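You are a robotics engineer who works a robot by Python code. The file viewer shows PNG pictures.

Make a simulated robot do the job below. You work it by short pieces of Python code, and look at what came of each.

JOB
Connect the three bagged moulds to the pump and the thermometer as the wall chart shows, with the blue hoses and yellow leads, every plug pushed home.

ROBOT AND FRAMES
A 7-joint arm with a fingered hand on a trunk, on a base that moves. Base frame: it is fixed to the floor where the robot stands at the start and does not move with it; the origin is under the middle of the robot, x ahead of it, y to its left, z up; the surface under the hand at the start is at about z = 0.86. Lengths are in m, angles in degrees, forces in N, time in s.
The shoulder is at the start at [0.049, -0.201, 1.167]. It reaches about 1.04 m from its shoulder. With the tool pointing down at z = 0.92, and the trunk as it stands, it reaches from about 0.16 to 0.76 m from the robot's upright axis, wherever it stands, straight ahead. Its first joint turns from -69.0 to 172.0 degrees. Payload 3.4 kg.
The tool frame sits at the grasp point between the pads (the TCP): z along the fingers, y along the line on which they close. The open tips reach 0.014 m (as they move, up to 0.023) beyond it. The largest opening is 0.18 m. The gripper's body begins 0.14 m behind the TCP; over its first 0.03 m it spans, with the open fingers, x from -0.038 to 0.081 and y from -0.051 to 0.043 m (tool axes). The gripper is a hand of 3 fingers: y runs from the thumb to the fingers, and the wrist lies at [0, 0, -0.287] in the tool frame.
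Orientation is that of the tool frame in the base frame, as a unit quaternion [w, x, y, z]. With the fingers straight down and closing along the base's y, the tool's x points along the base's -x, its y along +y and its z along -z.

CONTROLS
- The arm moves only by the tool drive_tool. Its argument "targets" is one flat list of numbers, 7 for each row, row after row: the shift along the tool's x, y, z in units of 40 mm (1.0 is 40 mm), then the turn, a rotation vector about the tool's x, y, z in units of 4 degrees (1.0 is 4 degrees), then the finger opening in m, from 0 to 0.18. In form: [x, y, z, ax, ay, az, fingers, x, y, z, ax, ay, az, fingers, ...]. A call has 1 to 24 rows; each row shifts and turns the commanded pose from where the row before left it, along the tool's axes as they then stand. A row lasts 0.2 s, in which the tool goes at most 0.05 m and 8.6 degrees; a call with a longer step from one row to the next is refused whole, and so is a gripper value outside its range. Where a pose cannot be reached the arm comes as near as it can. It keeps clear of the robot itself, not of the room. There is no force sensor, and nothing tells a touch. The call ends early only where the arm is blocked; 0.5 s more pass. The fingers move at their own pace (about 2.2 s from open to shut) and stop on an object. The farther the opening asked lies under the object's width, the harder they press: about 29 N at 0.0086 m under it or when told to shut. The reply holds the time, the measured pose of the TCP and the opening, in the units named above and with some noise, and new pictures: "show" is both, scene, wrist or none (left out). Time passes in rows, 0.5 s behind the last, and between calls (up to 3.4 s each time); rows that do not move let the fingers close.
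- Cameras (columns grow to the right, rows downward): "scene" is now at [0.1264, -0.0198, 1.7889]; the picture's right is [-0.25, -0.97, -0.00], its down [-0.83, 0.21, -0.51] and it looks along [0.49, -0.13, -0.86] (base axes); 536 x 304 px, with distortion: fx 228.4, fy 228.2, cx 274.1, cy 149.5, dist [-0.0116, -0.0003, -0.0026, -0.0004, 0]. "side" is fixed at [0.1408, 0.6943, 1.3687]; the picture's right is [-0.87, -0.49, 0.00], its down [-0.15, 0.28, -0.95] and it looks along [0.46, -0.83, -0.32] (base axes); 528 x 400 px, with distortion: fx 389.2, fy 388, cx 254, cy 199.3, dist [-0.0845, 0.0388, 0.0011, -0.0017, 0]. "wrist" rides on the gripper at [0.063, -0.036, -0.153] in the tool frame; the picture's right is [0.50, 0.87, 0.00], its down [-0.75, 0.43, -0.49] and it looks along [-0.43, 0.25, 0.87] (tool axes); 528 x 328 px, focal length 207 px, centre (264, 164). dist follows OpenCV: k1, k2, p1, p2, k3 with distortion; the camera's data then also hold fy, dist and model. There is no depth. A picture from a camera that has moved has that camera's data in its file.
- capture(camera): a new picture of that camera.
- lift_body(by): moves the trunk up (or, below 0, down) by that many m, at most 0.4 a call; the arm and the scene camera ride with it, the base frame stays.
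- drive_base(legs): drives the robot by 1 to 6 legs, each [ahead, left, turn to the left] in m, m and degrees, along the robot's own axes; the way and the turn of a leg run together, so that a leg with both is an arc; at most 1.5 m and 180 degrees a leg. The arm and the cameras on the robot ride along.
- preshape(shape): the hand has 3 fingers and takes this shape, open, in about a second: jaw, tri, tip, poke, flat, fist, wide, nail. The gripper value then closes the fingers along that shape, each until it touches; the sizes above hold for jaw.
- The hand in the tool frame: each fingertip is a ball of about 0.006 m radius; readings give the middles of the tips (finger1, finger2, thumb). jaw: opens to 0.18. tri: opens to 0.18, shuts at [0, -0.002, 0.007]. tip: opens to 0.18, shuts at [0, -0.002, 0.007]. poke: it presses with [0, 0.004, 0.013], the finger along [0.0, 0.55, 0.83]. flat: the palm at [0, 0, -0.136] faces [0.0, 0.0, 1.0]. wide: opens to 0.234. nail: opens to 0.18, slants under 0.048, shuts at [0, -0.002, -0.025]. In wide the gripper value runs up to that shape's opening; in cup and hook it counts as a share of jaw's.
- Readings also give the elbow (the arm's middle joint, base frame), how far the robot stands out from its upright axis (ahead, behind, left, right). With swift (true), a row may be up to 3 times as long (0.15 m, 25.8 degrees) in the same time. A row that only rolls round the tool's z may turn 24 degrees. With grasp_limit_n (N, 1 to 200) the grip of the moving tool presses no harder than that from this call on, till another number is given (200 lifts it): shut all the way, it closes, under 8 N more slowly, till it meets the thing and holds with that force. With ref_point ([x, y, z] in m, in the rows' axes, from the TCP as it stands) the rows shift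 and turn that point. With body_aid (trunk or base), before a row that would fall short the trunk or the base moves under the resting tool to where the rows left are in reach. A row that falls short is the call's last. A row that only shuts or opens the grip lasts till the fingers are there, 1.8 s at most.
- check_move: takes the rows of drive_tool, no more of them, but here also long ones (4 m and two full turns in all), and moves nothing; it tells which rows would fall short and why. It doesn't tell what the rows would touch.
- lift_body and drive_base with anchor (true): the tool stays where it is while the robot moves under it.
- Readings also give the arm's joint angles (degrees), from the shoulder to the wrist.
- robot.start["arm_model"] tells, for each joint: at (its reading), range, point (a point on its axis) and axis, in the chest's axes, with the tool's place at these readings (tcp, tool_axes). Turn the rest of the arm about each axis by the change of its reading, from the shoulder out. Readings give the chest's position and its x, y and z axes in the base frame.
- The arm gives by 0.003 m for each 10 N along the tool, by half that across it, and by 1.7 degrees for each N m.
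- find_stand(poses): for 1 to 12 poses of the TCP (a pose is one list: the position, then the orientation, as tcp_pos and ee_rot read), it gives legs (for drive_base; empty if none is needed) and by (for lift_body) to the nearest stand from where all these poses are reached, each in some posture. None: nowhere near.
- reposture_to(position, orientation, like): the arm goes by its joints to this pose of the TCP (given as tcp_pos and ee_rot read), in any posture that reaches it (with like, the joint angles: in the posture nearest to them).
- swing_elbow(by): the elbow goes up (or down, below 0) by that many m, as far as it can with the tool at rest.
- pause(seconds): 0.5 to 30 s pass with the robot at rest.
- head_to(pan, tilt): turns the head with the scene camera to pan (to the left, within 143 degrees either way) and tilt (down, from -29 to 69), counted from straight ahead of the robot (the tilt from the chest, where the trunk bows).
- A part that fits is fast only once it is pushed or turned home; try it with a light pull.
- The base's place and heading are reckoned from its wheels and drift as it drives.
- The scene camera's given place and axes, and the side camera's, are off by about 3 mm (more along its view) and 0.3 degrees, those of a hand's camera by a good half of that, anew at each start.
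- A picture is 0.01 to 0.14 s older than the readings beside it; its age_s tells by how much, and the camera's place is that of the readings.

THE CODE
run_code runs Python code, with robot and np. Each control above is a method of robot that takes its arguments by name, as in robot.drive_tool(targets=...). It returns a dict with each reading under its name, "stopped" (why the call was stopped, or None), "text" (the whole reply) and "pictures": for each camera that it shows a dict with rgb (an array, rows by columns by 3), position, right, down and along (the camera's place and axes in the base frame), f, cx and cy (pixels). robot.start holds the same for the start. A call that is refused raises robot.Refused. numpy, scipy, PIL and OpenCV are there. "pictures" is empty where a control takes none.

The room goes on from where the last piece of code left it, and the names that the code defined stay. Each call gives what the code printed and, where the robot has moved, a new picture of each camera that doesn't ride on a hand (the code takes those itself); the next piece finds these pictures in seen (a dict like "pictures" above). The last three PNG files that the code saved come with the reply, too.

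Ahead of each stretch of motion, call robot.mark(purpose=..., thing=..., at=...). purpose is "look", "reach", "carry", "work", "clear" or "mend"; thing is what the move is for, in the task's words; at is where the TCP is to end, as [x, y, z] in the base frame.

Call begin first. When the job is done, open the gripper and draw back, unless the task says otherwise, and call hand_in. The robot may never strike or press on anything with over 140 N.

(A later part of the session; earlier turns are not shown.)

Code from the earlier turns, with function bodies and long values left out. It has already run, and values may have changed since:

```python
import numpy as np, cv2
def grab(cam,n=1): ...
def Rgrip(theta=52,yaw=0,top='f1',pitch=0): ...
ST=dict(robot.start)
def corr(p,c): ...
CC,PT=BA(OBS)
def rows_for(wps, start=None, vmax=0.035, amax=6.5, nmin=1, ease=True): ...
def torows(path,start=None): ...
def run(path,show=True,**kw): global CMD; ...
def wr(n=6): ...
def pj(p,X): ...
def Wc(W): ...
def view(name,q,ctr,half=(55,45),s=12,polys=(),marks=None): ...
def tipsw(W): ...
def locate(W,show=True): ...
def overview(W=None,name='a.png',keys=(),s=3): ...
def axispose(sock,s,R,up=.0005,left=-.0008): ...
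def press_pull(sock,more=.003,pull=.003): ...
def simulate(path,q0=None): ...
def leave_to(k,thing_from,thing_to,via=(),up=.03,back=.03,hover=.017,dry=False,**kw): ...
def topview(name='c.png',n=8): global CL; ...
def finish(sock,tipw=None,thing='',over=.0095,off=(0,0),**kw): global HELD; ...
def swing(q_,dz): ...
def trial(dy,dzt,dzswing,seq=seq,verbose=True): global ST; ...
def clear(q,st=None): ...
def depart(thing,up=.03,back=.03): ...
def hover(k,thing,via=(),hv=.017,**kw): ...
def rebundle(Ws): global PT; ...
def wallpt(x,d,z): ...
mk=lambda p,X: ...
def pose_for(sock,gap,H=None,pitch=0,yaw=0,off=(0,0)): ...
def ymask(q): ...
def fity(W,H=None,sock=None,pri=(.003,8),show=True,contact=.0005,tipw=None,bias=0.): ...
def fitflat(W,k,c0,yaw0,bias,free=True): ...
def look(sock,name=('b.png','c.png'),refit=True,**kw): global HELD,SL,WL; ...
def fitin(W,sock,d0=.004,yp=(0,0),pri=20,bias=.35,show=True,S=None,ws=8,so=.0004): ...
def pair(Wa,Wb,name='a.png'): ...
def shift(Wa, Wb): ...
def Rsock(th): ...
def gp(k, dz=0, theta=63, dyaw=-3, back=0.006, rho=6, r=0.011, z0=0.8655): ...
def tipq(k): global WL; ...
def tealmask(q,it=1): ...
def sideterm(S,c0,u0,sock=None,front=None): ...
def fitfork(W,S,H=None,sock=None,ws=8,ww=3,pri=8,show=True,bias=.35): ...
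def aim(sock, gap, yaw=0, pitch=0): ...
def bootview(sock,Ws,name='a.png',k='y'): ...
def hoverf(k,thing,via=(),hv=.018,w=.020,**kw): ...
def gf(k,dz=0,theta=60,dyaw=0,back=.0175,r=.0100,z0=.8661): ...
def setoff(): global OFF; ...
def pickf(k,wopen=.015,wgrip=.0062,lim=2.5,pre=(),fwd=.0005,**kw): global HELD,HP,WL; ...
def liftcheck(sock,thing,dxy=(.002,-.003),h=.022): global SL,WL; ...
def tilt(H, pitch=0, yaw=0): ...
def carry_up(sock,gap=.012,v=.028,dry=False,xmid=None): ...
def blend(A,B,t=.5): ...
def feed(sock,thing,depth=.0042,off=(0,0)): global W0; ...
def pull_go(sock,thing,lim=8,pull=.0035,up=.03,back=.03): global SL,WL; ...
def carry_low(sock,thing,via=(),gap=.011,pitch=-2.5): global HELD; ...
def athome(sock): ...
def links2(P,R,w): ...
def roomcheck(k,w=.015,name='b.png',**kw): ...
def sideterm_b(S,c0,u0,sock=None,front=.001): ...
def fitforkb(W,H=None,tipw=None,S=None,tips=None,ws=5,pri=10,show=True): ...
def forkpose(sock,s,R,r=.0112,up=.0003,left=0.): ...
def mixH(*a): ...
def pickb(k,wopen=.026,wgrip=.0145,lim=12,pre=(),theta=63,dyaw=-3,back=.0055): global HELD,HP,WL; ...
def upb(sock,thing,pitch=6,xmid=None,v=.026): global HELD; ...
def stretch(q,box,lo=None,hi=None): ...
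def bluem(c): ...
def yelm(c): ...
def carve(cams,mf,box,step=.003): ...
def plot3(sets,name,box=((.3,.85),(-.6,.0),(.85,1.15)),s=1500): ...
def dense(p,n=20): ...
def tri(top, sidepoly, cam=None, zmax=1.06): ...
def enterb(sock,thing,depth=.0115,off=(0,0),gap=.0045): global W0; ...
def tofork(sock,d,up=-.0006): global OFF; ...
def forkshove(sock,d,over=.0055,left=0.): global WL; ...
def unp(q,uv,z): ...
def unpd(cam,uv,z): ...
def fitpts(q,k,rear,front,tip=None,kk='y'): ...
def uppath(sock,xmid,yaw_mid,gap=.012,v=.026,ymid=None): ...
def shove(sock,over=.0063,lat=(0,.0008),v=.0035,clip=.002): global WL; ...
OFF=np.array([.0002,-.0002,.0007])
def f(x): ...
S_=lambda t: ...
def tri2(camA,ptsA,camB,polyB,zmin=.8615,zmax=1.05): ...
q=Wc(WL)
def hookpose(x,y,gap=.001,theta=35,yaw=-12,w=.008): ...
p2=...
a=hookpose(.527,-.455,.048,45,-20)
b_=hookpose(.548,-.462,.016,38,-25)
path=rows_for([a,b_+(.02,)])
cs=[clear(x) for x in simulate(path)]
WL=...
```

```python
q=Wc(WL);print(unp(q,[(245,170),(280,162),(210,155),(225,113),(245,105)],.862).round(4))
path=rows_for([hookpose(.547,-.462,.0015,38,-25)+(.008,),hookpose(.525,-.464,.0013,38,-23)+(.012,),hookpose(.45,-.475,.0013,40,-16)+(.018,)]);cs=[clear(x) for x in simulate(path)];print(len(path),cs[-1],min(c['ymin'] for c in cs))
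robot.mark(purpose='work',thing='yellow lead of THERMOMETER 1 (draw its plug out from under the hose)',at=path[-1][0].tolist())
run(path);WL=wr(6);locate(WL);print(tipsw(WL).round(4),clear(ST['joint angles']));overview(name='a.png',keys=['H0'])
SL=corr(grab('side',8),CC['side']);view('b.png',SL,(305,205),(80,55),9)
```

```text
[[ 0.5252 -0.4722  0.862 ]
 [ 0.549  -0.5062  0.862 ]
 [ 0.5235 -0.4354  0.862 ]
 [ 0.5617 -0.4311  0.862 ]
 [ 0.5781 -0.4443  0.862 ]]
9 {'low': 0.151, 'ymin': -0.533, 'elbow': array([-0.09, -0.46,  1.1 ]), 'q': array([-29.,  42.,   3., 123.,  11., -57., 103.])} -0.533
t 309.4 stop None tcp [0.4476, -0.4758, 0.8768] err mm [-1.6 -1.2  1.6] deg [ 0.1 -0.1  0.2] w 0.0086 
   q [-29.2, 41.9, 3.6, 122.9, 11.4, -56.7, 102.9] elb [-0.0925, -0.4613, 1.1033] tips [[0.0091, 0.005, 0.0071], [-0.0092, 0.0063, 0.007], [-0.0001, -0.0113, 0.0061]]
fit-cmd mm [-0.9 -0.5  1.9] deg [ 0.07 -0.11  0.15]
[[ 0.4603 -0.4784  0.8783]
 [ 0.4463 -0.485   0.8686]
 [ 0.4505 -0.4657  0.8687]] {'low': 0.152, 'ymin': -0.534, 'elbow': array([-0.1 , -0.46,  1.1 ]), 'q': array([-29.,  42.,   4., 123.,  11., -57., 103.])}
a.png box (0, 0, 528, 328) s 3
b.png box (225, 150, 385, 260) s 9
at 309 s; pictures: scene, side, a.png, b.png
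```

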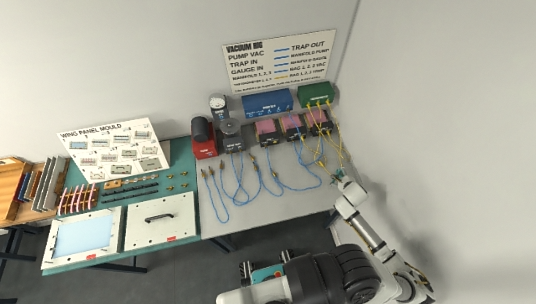

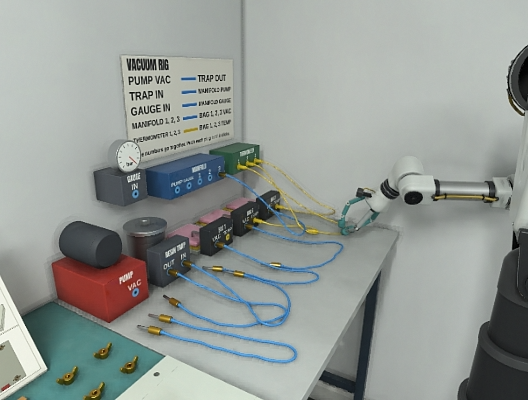

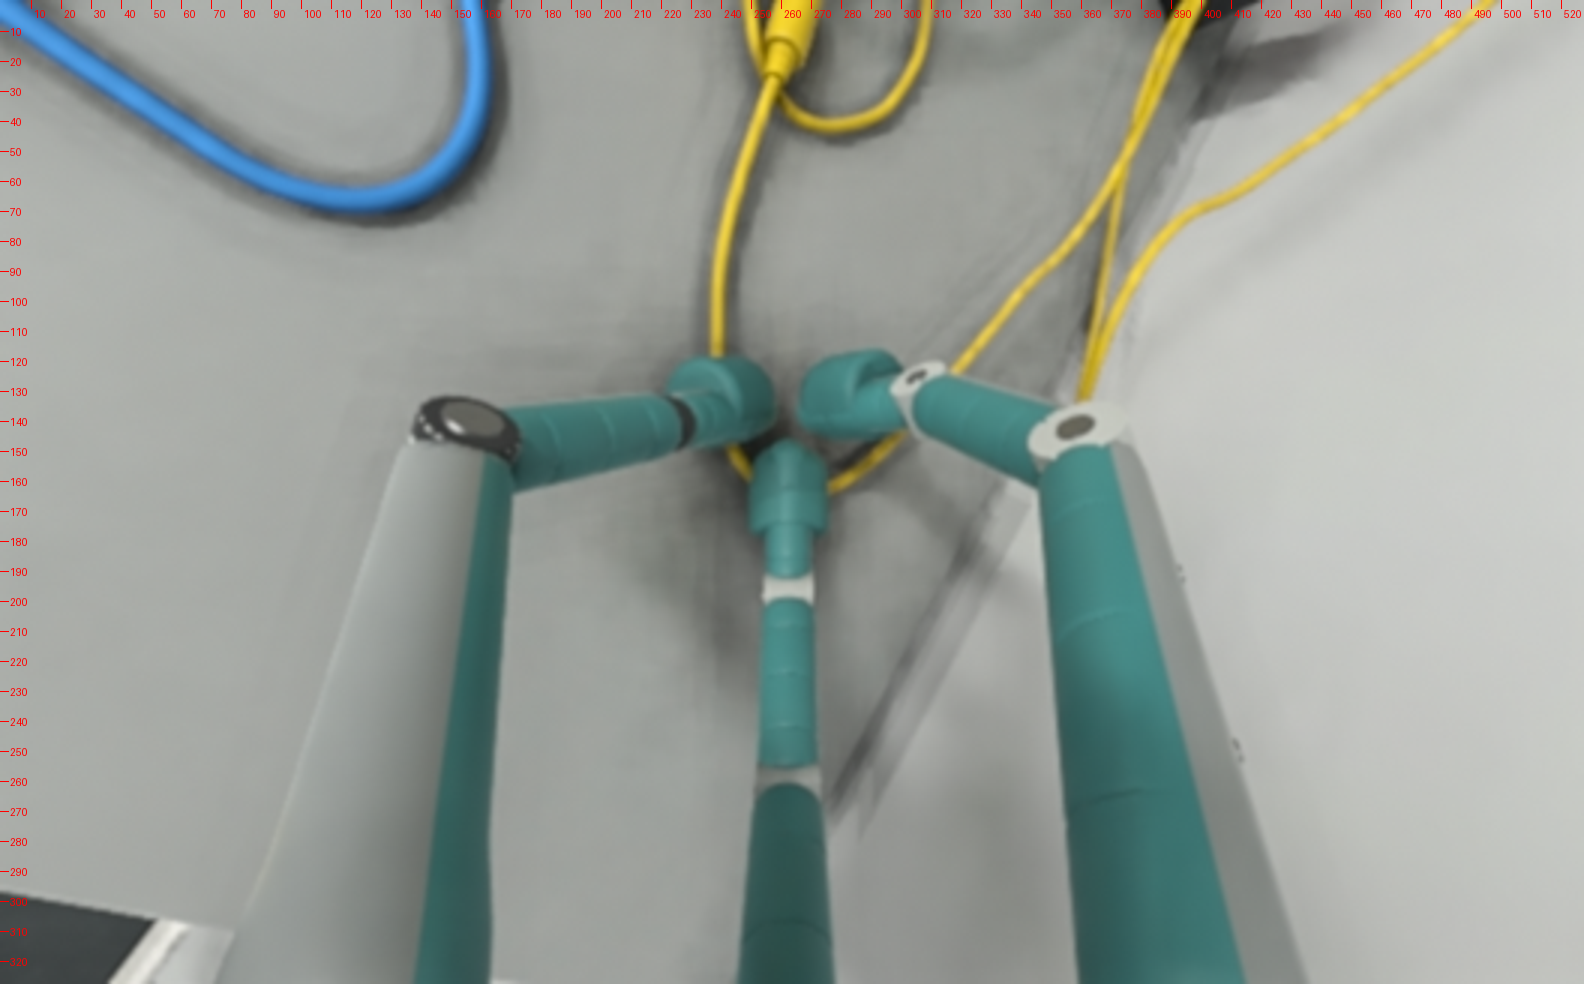

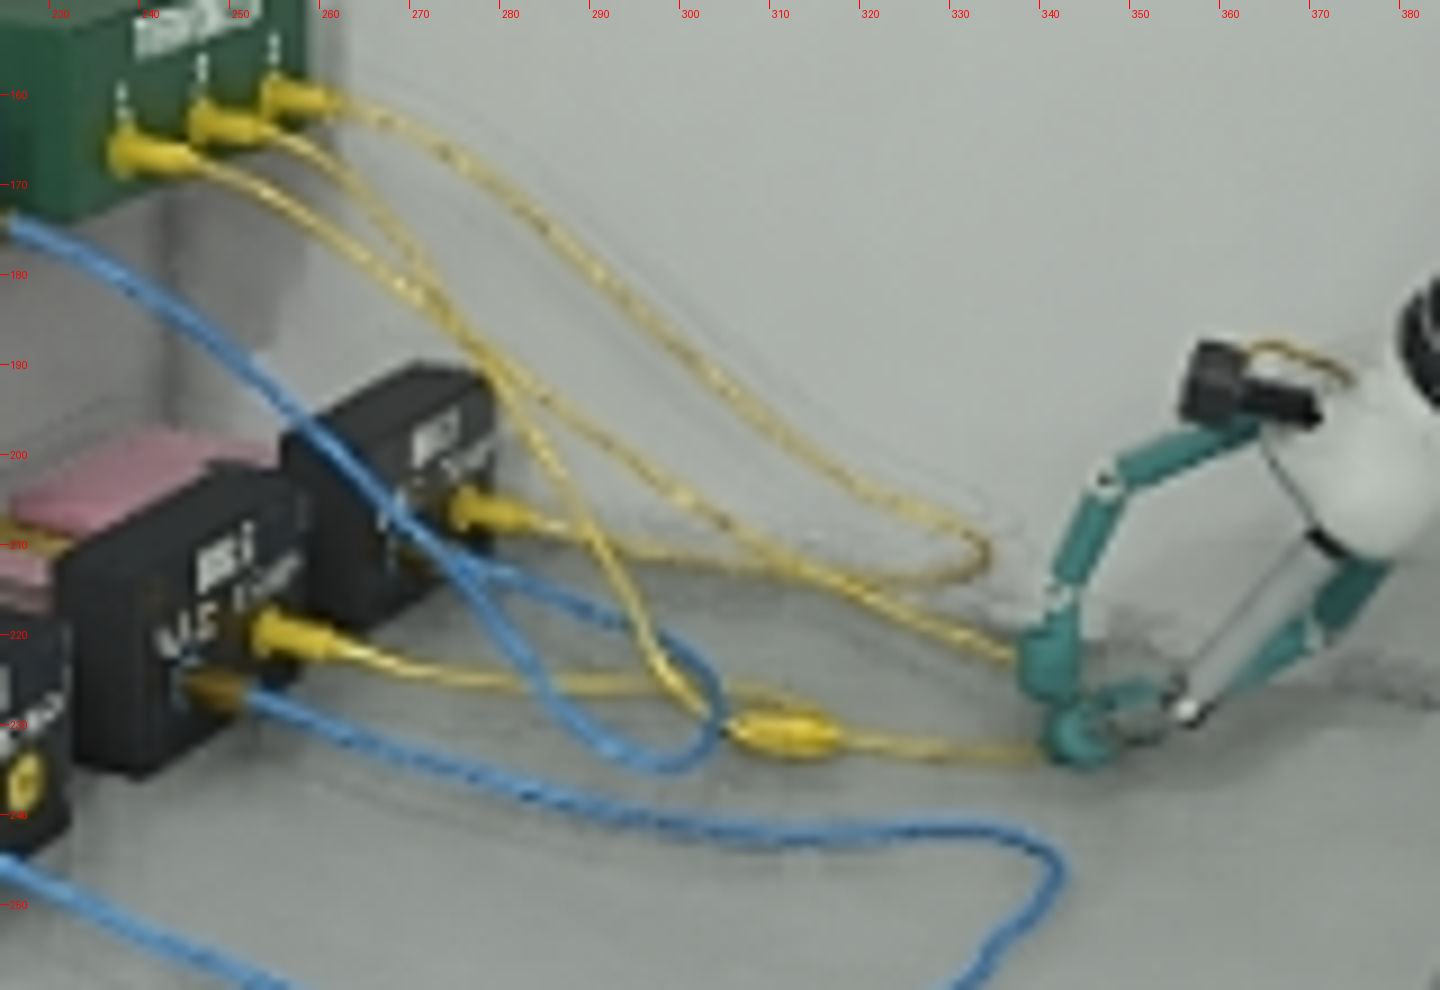

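```python
q=Wc(WL);print('boot rear',unp(q,[(258,25)],.867).round(4),'G',unp(q,[(262,33),(278,42),(295,38),(307,15),(250,10)],.862).round(4),'wire',unp(q,[(248,50),(240,85),(239,115),(247,155),(280,162)],.862).round(4),'E',unp(q,[(160,20),(150,55),(120,67),(70,47)],.863).round(4))
topview('c.png')
```

```text
boot rear [[ 0.5278 -0.4194  0.867 ]] G [[ 0.5304 -0.4265  0.862 ]
 [ 0.5384 -0.4421  0.862 ]
 [ 0.5574 -0.4532  0.862 ]
 [ 0.5863 -0.4503  0.862 ]
 [ 0.5349 -0.4085  0.862 ]] wire [[ 0.5086 -0.4255  0.862 ]
 [ 0.4809 -0.4366  0.862 ]
 [ 0.4608 -0.4501  0.862 ]
 [ 0.4384 -0.476   0.862 ]
 [ 0.4536 -0.5102  0.862 ]] E [[ 0.4718 -0.3714  0.863 ]
 [ 0.4494 -0.3795  0.863 ]
 [ 0.4313 -0.3726  0.863 ]
 [ 0.4233 -0.3515  0.863 ]]
at 309 s; pictures: c.png
```

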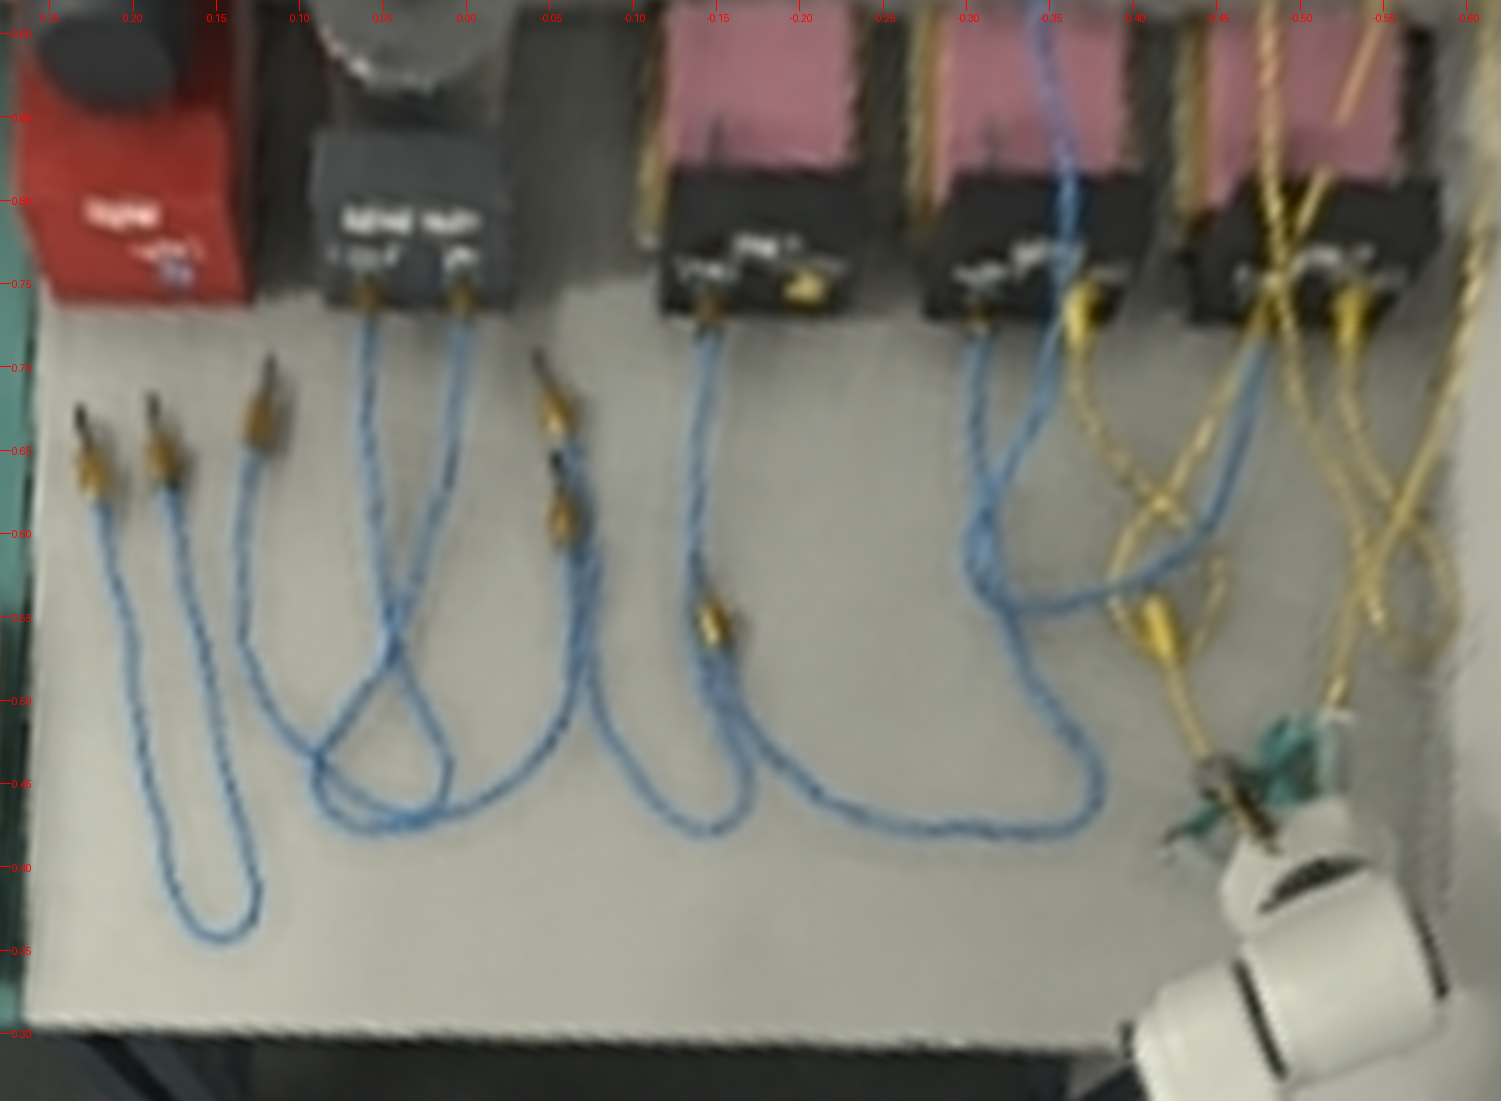

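```python
path=rows_for([hookpose(.418,-.466,.002,40,-13)+(.013,),hookpose(.392,-.438,.002,40,-9)+(.011,)]);cs=[clear(x) for x in simulate(path)];print(len(path),cs[-1],min(c['ymin'] for c in cs))
robot.mark(purpose='work',thing='yellow lead of THERMOMETER 1 (draw its plug out from under the hose)',at=path[-1][0].tolist())
run(path);WL=wr(6);locate(WL);print(tipsw(WL).round(4),clear(ST['joint angles']));overview(name='a.png',keys=['H0'])
SL=corr(grab('side',8),CC['side']);view('b.png',SL,(310,205),(85,55),9);topview('c.png')
```

```text
8 {'low': 0.155, 'ymin': -0.529, 'elbow': array([-0.15, -0.46,  1.13]), 'q': array([-42.,  41.,   7., 130.,  10., -51.,  99.])} -0.534
t 311.5 stop None tcp [0.391, -0.4402, 0.8762] err mm [-0.1 -2.5  0.3] deg [ 0.1 -0.2 -0.4] w 0.0083 
   q [-42.1, 40.4, 7.4, 130.3, 10.1, -50.8, 99.2] elb [-0.1534, -0.4576, 1.1357] tips [[0.0091, 0.005, 0.0071], [-0.0089, 0.0057, 0.0077], [-0.0005, -0.0093, 0.0069]]
fit-cmd mm [-0.3 -0.9  0.8] deg [ 0.09 -0.14 -0.18]
[[ 0.4033 -0.4404  0.8779]
 [ 0.3906 -0.4481  0.8676]
 [ 0.3927 -0.431   0.8681]] {'low': 0.155, 'ymin': -0.528, 'elbow': array([-0.16, -0.46,  1.13]), 'q': array([-42.,  40.,   7., 130.,  10., -51.,  99.])}
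a.png box (0, 0, 528, 328) s 3
b.png box (225, 150, 395, 260) s 9
at 312 s; pictures: scene, side, a.png, b.png, c.png
```

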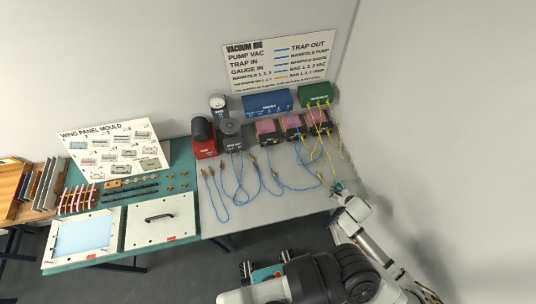

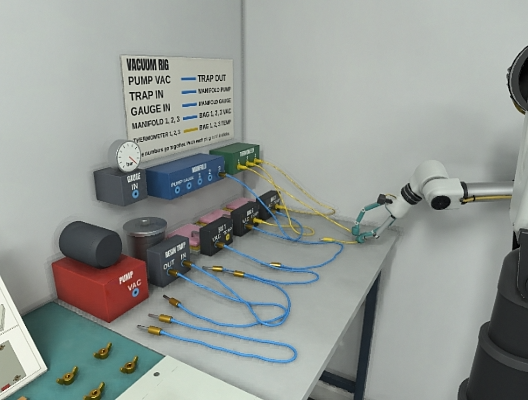

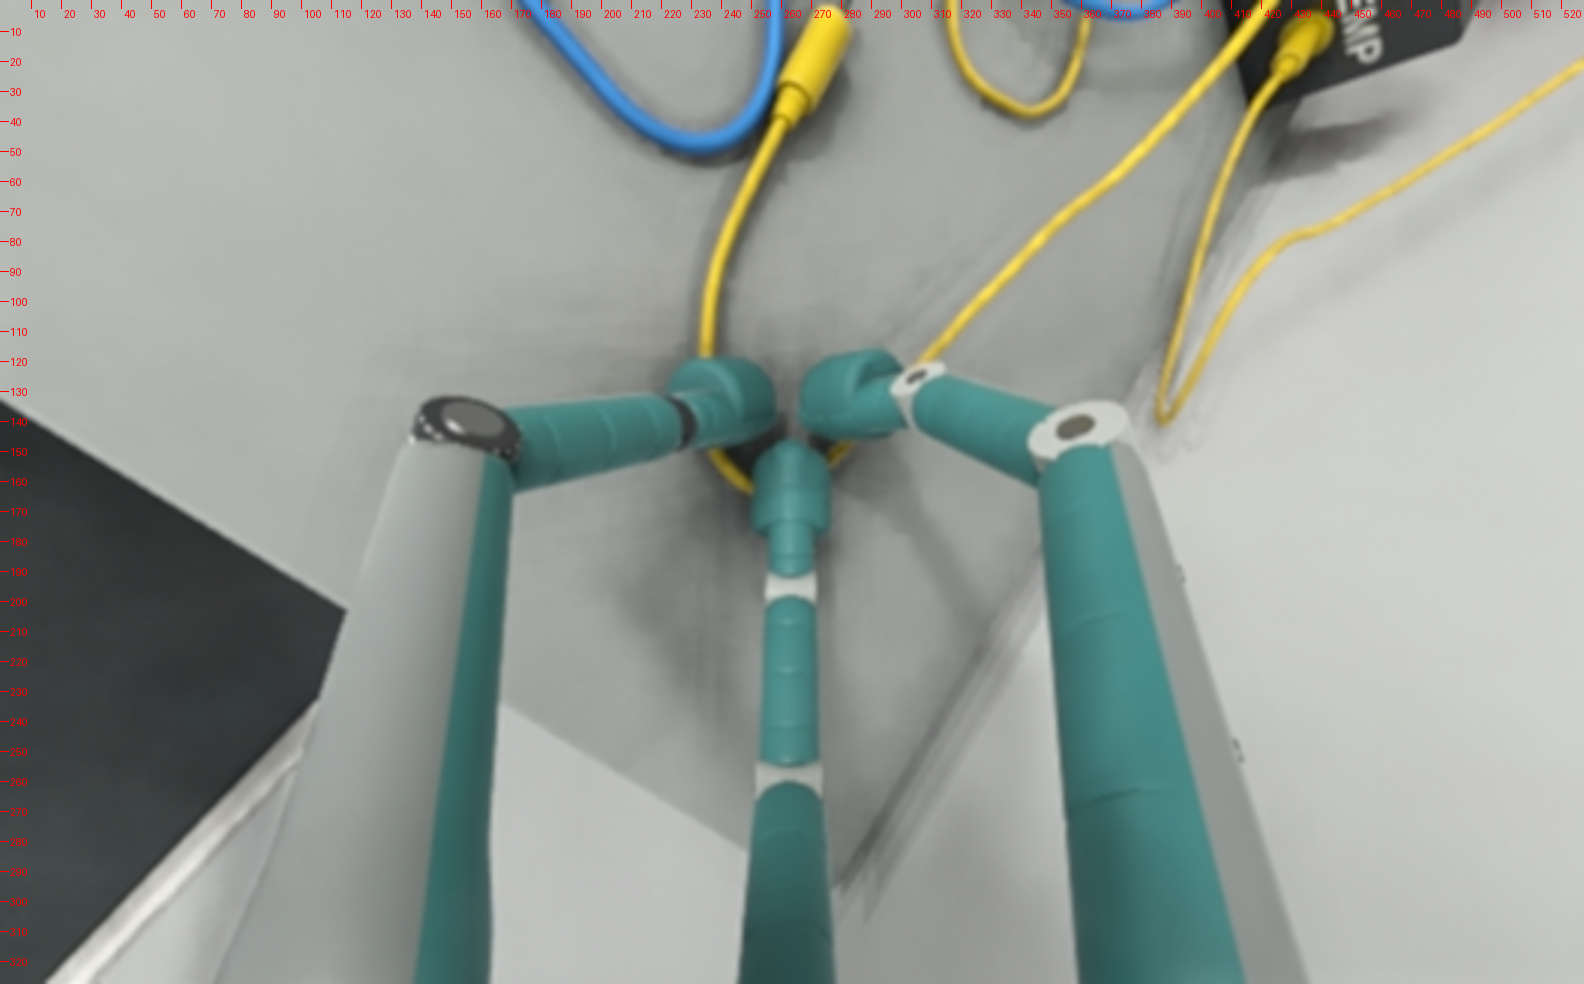

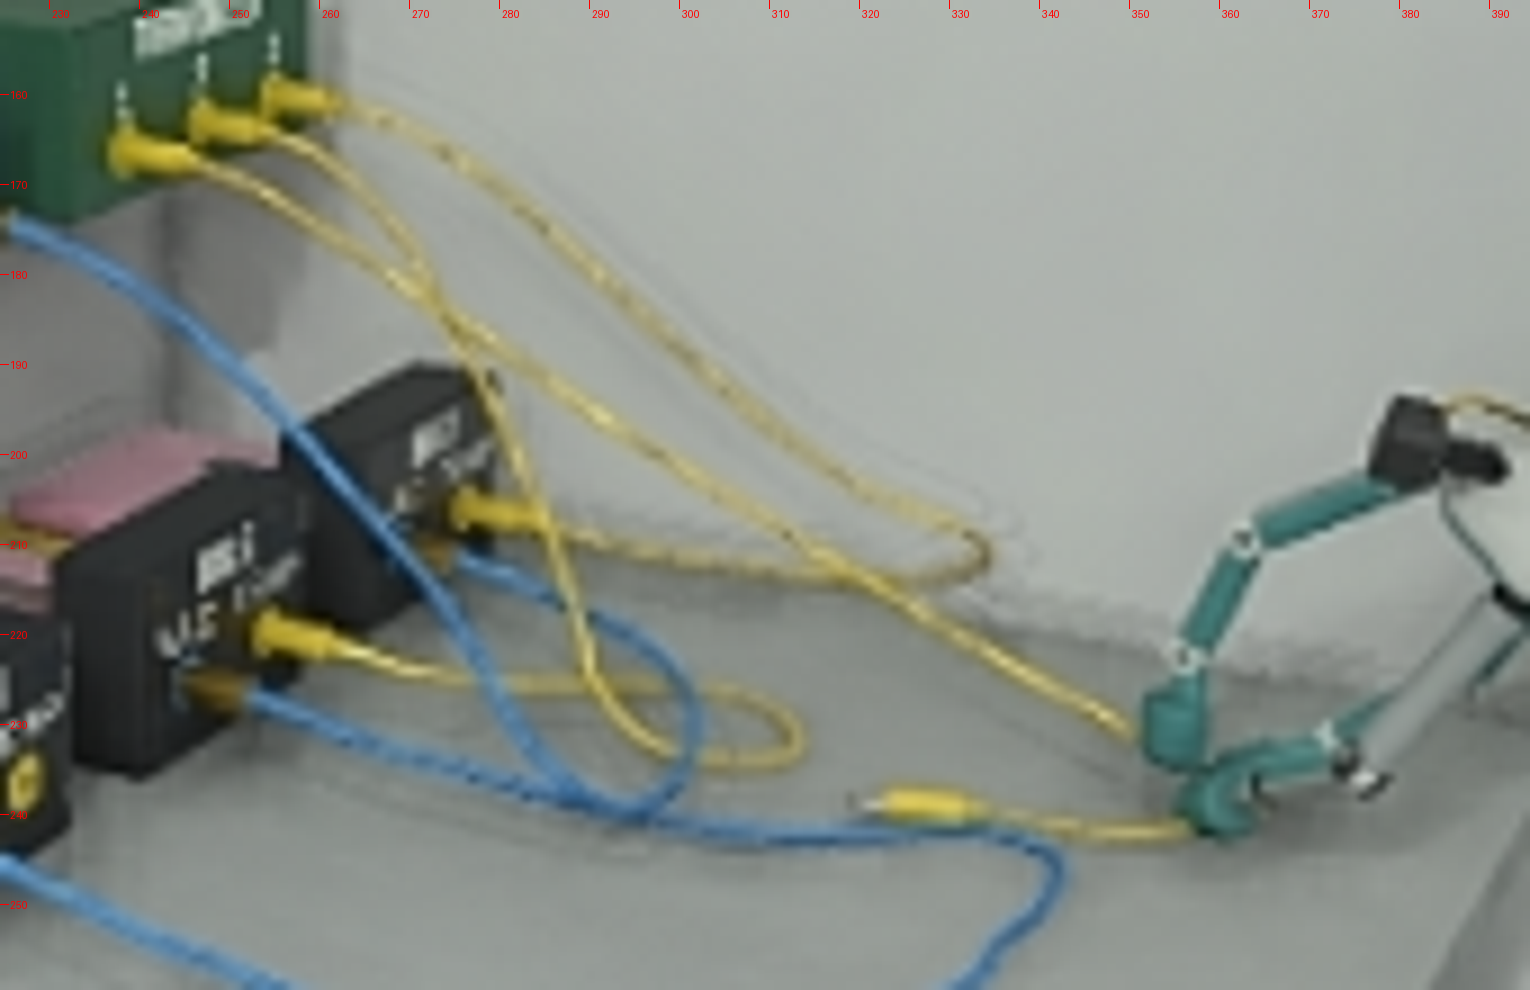

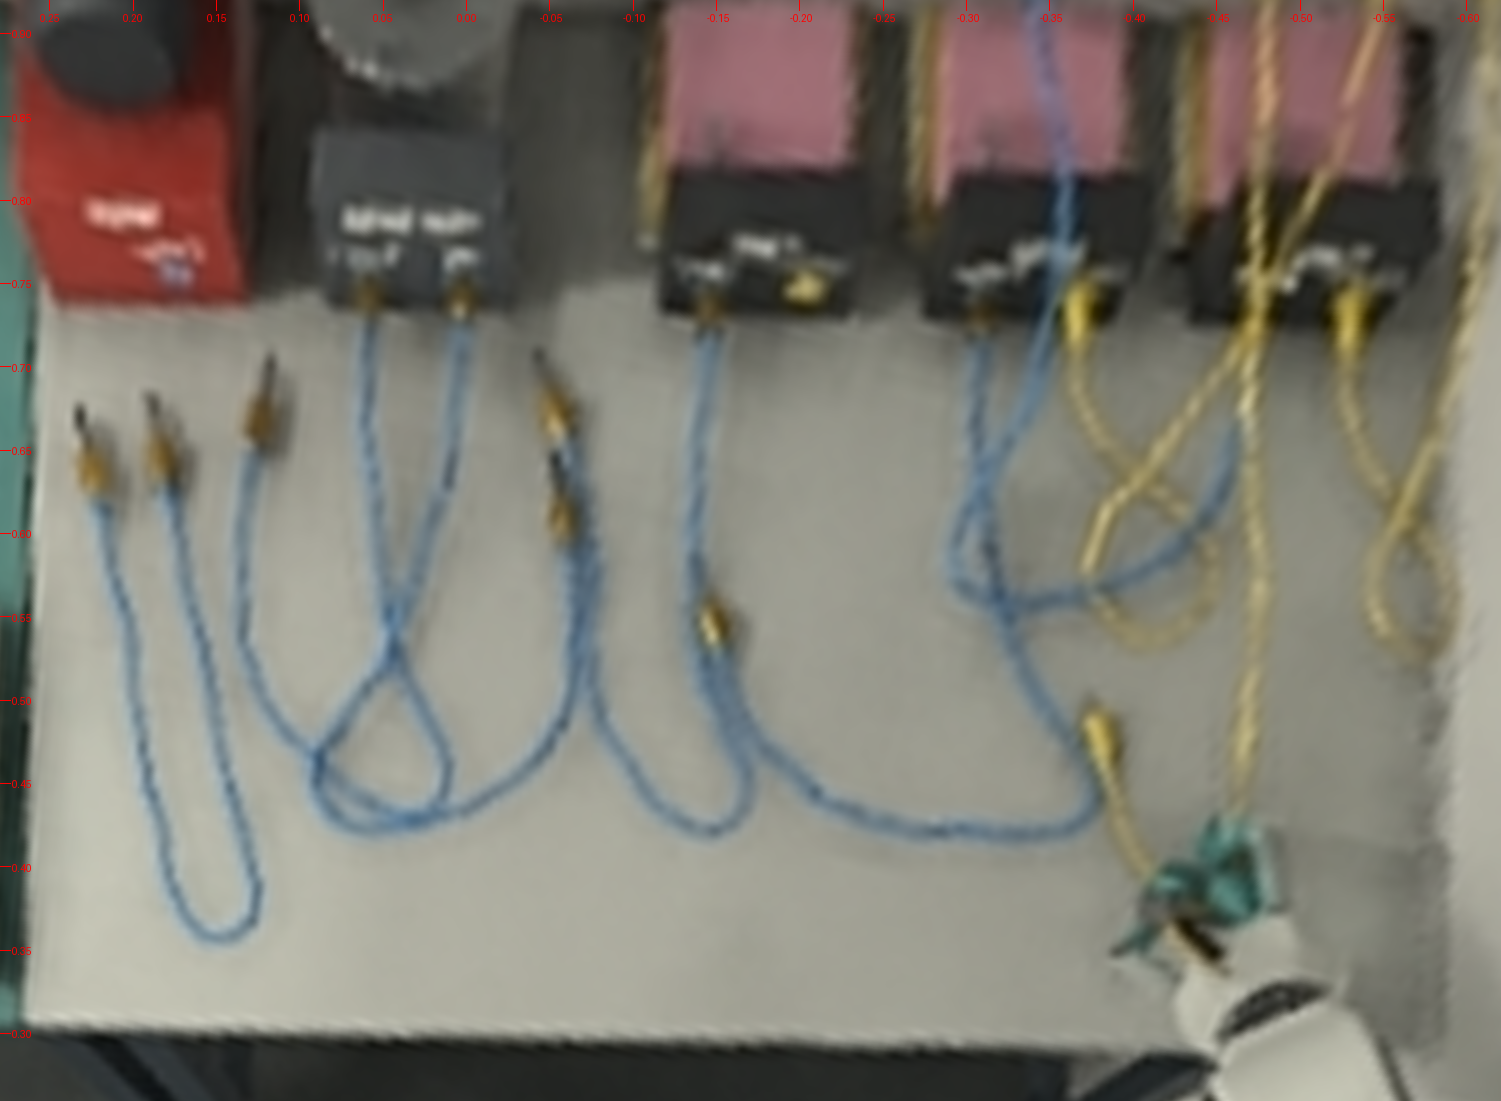

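```python
path=rows_for([hookpose(.408,-.438,.016,40,-9)+(.012,),hookpose(.432,-.40,.030,40,-9)+(.022,),hookpose(.456,-.345,.017,40,-9)+(.022,)]);cs=[clear(x) for x in simulate(path)];print(len(path),cs[-1],min(c['ymin'] for c in cs))
p2=rows_for([hookpose(.455,-.345,.002,40,-9),hookpose(.40,-.318,.002,42,-7),hookpose(.34,-.288,.002,45,-5)],start=path[-1]);print([clear(x) for x in simulate(path+p2)][-1]);print(robot.check_move(targets=torows(path+p2))['text'][:300])
robot.mark(purpose='reach',thing='slack of the BAG 2 hose',at=hookpose(.456,-.345,.002,40,-9)[0].tolist())
run(path);WL=wr(6);locate(WL);print(tipsw(WL).round(4),clear(ST['joint angles']));overview(name='a.png');topview('c.png')
```

```text
8 {'low': 0.166, 'ymin': -0.505, 'elbow': array([-0.07, -0.43,  1.07]), 'q': array([-22.,  38., -12., 131.,   2., -67., 105.])} -0.538
{'low': 0.129, 'ymin': -0.453, 'elbow': array([-0.21, -0.38,  1.11]), 'q': array([-46.,  29., -12., 137., -21., -50., 106.])}
every row is in reach
fingertips at the last pose, as now bent (base frame): [[0.35, -0.29, 0.88], [0.34, -0.299, 0.868], [0.34, -0.28, 0.869]]
t 313.7 stop None tcp [0.4541, -0.3457, 0.8931] err mm [-1.  -1.   2.2] deg [ 0.  -0.   0.1] w 0.0087 
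   q [-22.4, 37.4, -11.1, 130.9, 1.7, -66.3, 104.1] elb [-0.0667, -0.4287, 1.0713] tips [[0.0091, 0.005, 0.0071], [-0.0095, 0.0056, 0.0072], [-0.0004, -0.0111, 0.0064]]
fit-cmd mm [-0.2  0.4  2.4] deg [ 0.02 -0.04  0.14]
[[ 0.4673 -0.346   0.8946]
 [ 0.4539 -0.3538  0.8843]
 [ 0.456  -0.3349  0.8846]] {'low': 0.167, 'ymin': -0.502, 'elbow': array([-0.07, -0.43,  1.07]), 'q': array([-22.,  37., -11., 131.,   2., -66., 104.])}
a.png box (0, 0, 528, 328) s 3
at 314 s; pictures: scene, side, a.png, c.png
```

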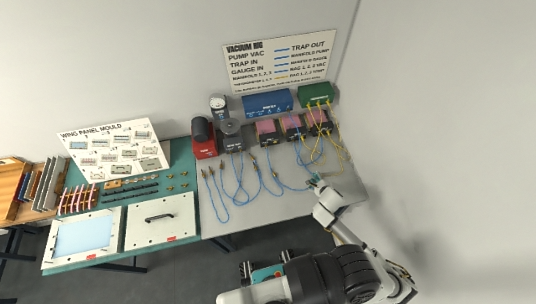

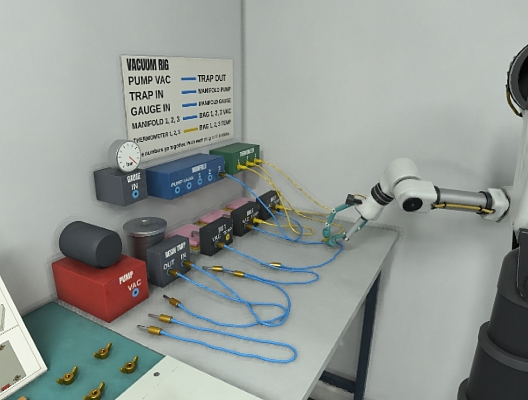

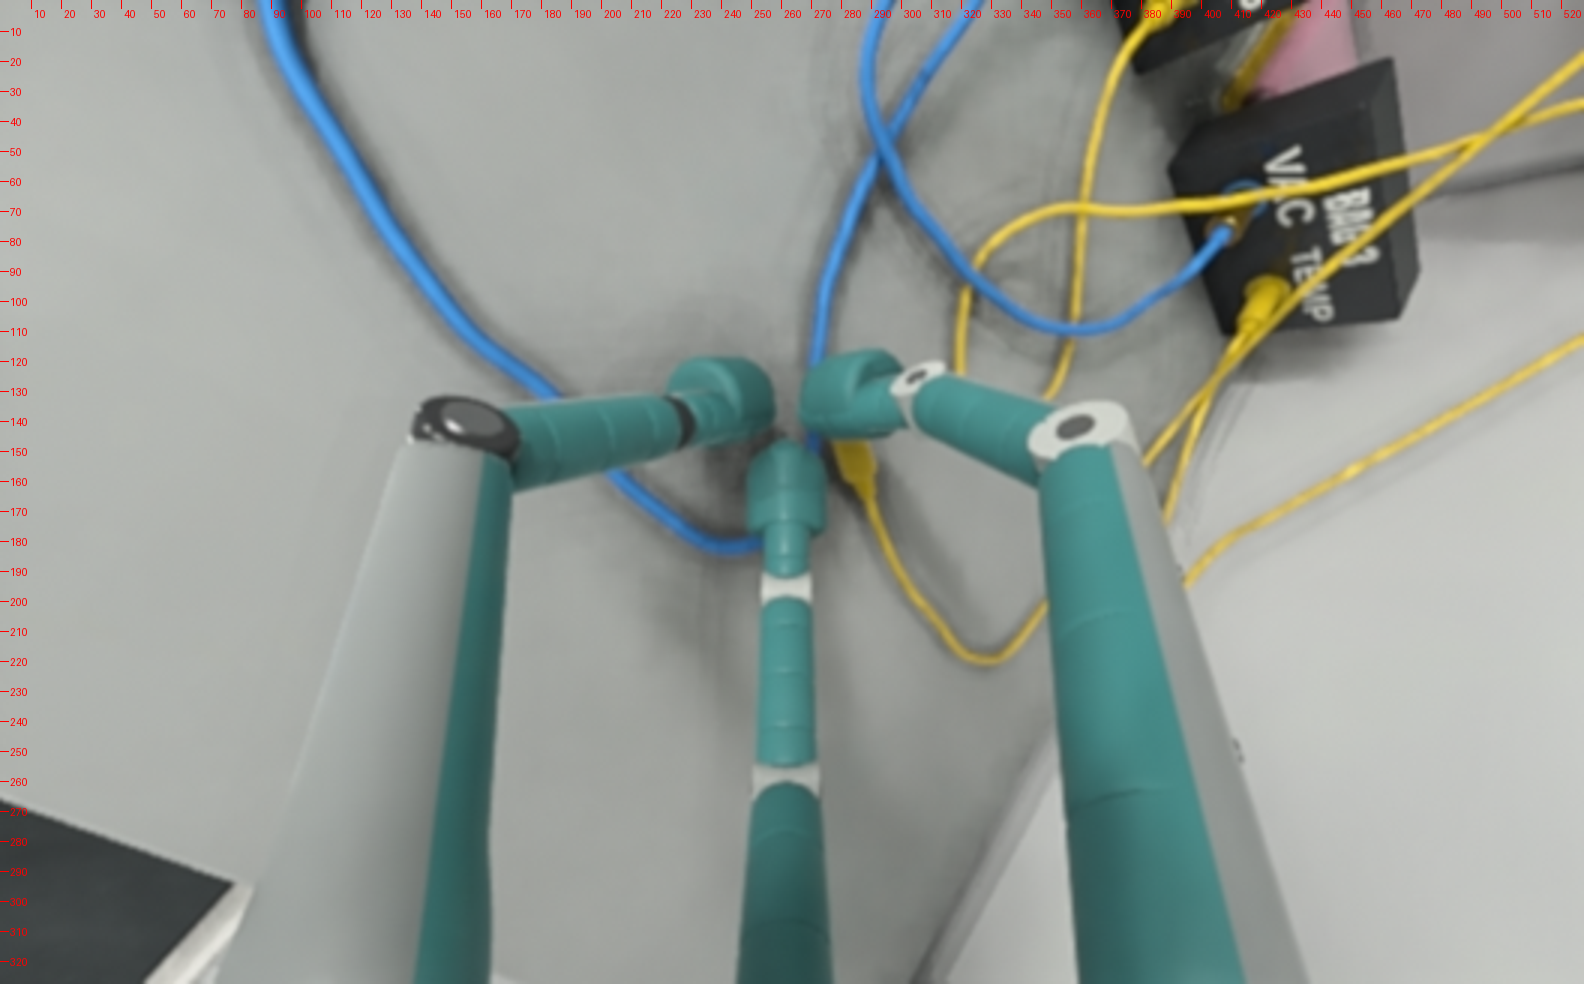

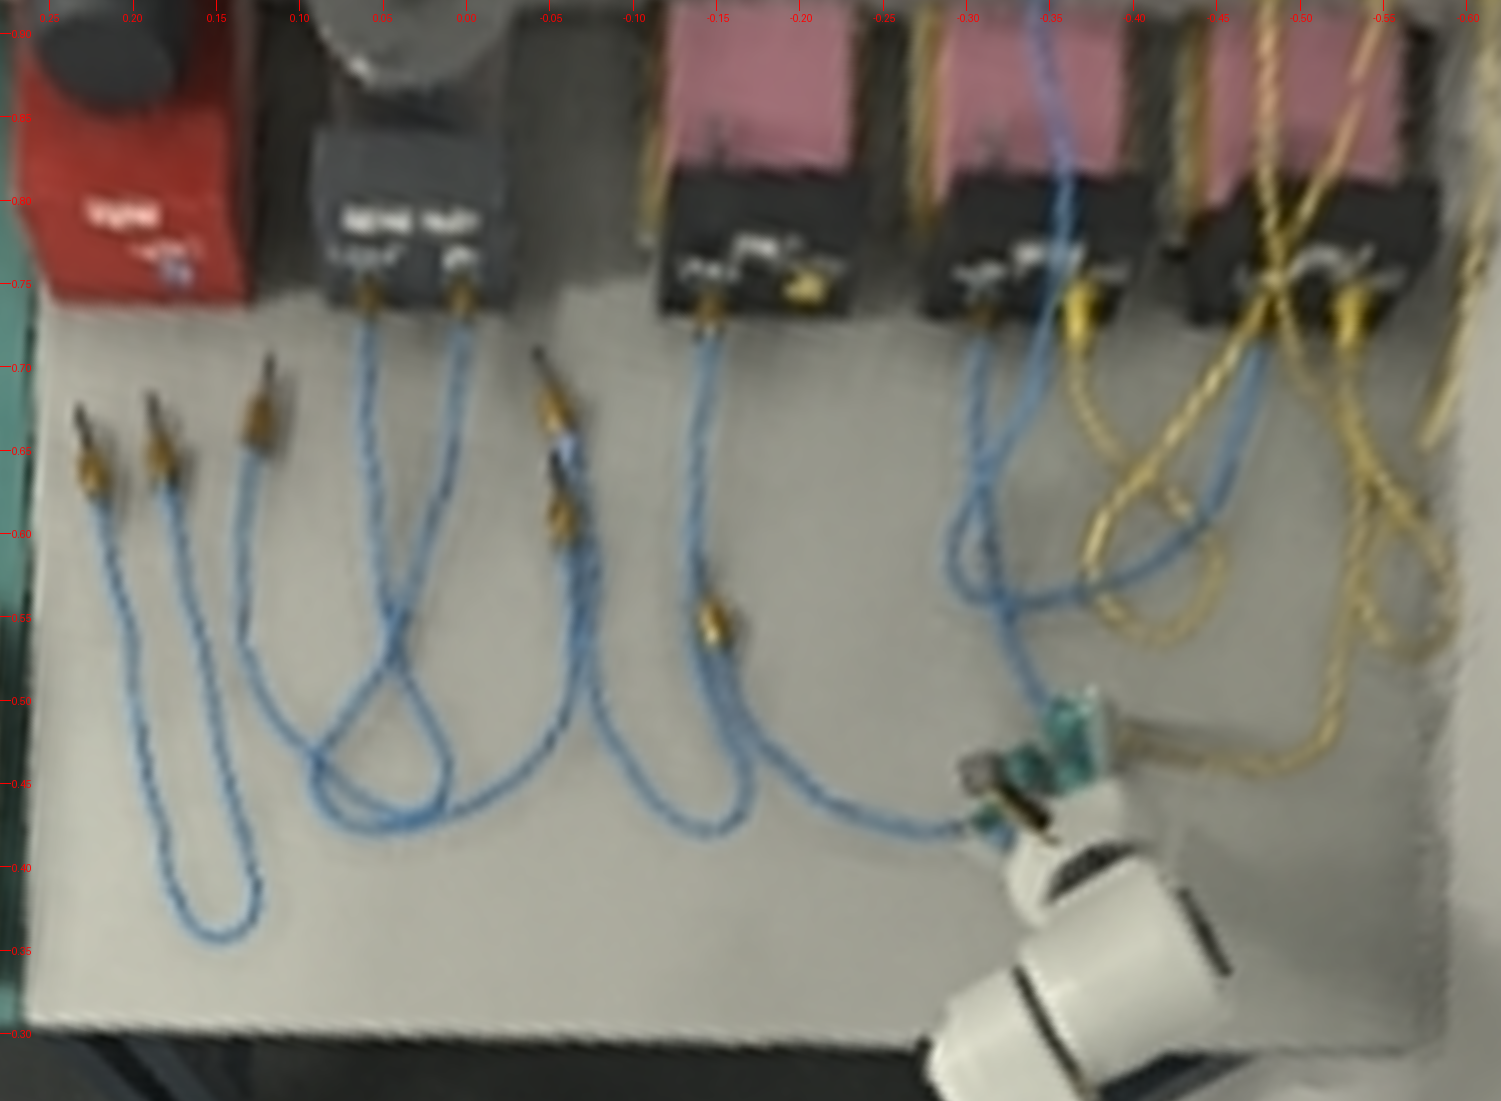

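```python
am=robot.start['arm_model'];print([ (j['range']) for j in am['joints']] if 'joints' in am else am)
q=Wc(WL);print('body rear',unp(q,[(286,158)],.866).round(4),'boot',unp(q,[(289,166)],.866).round(4),'wire',unp(q,[(294,180),(305,200),(316,214),(328,219),(340,213),(348,201)],.862).round(4))
view('a.png',q,(290,170),(70,60),9)
SL=corr(grab('side',8),CC['side']);view('b.png',SL,(320,220),(60,40),12)
for y in (-.30,-.26,-.2):
  for yaw in (40,55,70,85):
    path=rows_for([(np.array([.48,y,.87]),Rgrip(60,yaw),.02)]);print(y,yaw,clear(simulate(path)[-1]))
```

```text
{'at': [141.36, 0.93, -85.91, 58.81, 129.84, -115.08, -21.19], 'range': [[-66.0, 170.0], [-23.0, 147.0], [-147.0, 147.0], [2.0, 144.0], [-164.0, 164.0], [-115.0, 115.0], [-172.0, 172.0]], 'point': [[0.016, -0.1242, 0.0005], [0.016, -0.1991, 0.0006], [0.0878, -0.2008, 0.091], [0.2538, -0.1728, 0.3037], [0.3038, -0.0937, 0.3758], [0.4337, 0.0865, 0.4916], [0.4392, 0.0863, 0.4368]], 'axis': [[-0.0002, -1.0, 0.0016], [0.7832, -0.0011, -0.6218], [0.6217, -0.015, 0.7831], [-0.7819, -0.0702, 0.6194], [0.2829, 0.8454, 0.453], [0.9275, -0.3615, 0.0954], [0.1014, -0.0024, -0.9948]], 'slides': [False, False, False, False, False, False, False], 'tcp': [0.4628, 0.0858, 0.2058], 'tool_axes': [[-0.9948, 0.0001, -0.1014], [0.0003, 1.0, -0.0023], [0.1014, -0.0024, -0.9948]]}
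body rear [[ 0.4784 -0.3899  0.866 ]] boot [[ 0.475  -0.3992  0.866 ]] wire [[ 0.4704 -0.4194  0.862 ]
 [ 0.4641 -0.4509  0.862 ]
 [ 0.4624 -0.4805  0.862 ]
 [ 0.4704 -0.5059  0.862 ]
 [ 0.4904 -0.5221  0.862 ]
 [ 0.5128 -0.5248  0.862 ]]
a.png box (220, 110, 360, 230) s 9
b.png box (260, 180, 380, 260) s 12
-0.3 40 {'low': 0.087, 'ymin': -0.633, 'elbow': array([ 0.01, -0.56,  1.23]), 'q': array([-15.,  72., -36., 109.,  30.,   7.,  77.])}
-0.3 55 {'low': 0.068, 'ymin': -0.642, 'elbow': array([ 0.08, -0.57,  1.27]), 'q': array([ 35.,  77., -91.,  96.,  17.,  27.,  92.])}
-0.3 70 {'low': 0.056, 'ymin': -0.628, 'elbow': array([ 0.12, -0.56,  1.26]), 'q': array([ 46.,  71., -99.,  80.,  -2.,  46., 105.])}
-0.3 85 {'low': 0.048, 'ymin': -0.627, 'elbow': array([ 0.14, -0.52,  1.19]), 'q': array([ 31.,  60., -66.,  59., -34.,  71., 117.])}
-0.26 40 {'low': 0.087, 'ymin': -0.619, 'elbow': array([-0.  , -0.55,  1.2 ]), 'q': array([-16.,  66., -33., 113.,  27.,   0.,  76.])}
-0.26 55 {'low': 0.077, 'ymin': -0.639, 'elbow': array([ 0.09, -0.57,  1.27]), 'q': array([ 39.,  76., -96., 102.,  25.,  21.,  84.])}
-0.26 70 {'low': 0.084, 'ymin': -0.61, 'elbow': array([ 0.2 , -0.54,  1.33]), 'q': array([  86.,   63., -153.,   92.,   35.,   41.,   79.])}
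-0.26 85 {'low': 0.092, 'ymin': -0.604, 'elbow': array([ 0.15, -0.53,  1.22]), 'q': array([ 39.,  63., -63.,  80., 139., -61., -42.])}
-0.2 40 {'low': 0.087, 'ymin': -0.591, 'elbow': array([-0.01, -0.52,  1.15]), 'q': array([-15.,  58., -33., 116.,  21.,  -9.,  77.])}
-0.2 55 {'low': 0.104, 'ymin': -0.632, 'elbow': array([ 0.11, -0.56,  1.25]), 'q': array([ 39.,  73., -93., 111.,  44.,  10.,  65.])}
-0.2 70 {'low': 0.093, 'ymin': -0.62, 'elbow': array([ 0.12, -0.55,  1.23]), 'q': array([ 31.,  68., -63., 100., 135., -34., -29.])}
-0.2 85 {'low': 0.093, 'ymin': -0.593, 'elbow': array([ 0.14, -0.52,  1.19]), 'q': array([ 29.,  60., -51.,  89., 127., -57., -31.])}
at 314 s; pictures: a.png, b.png
```

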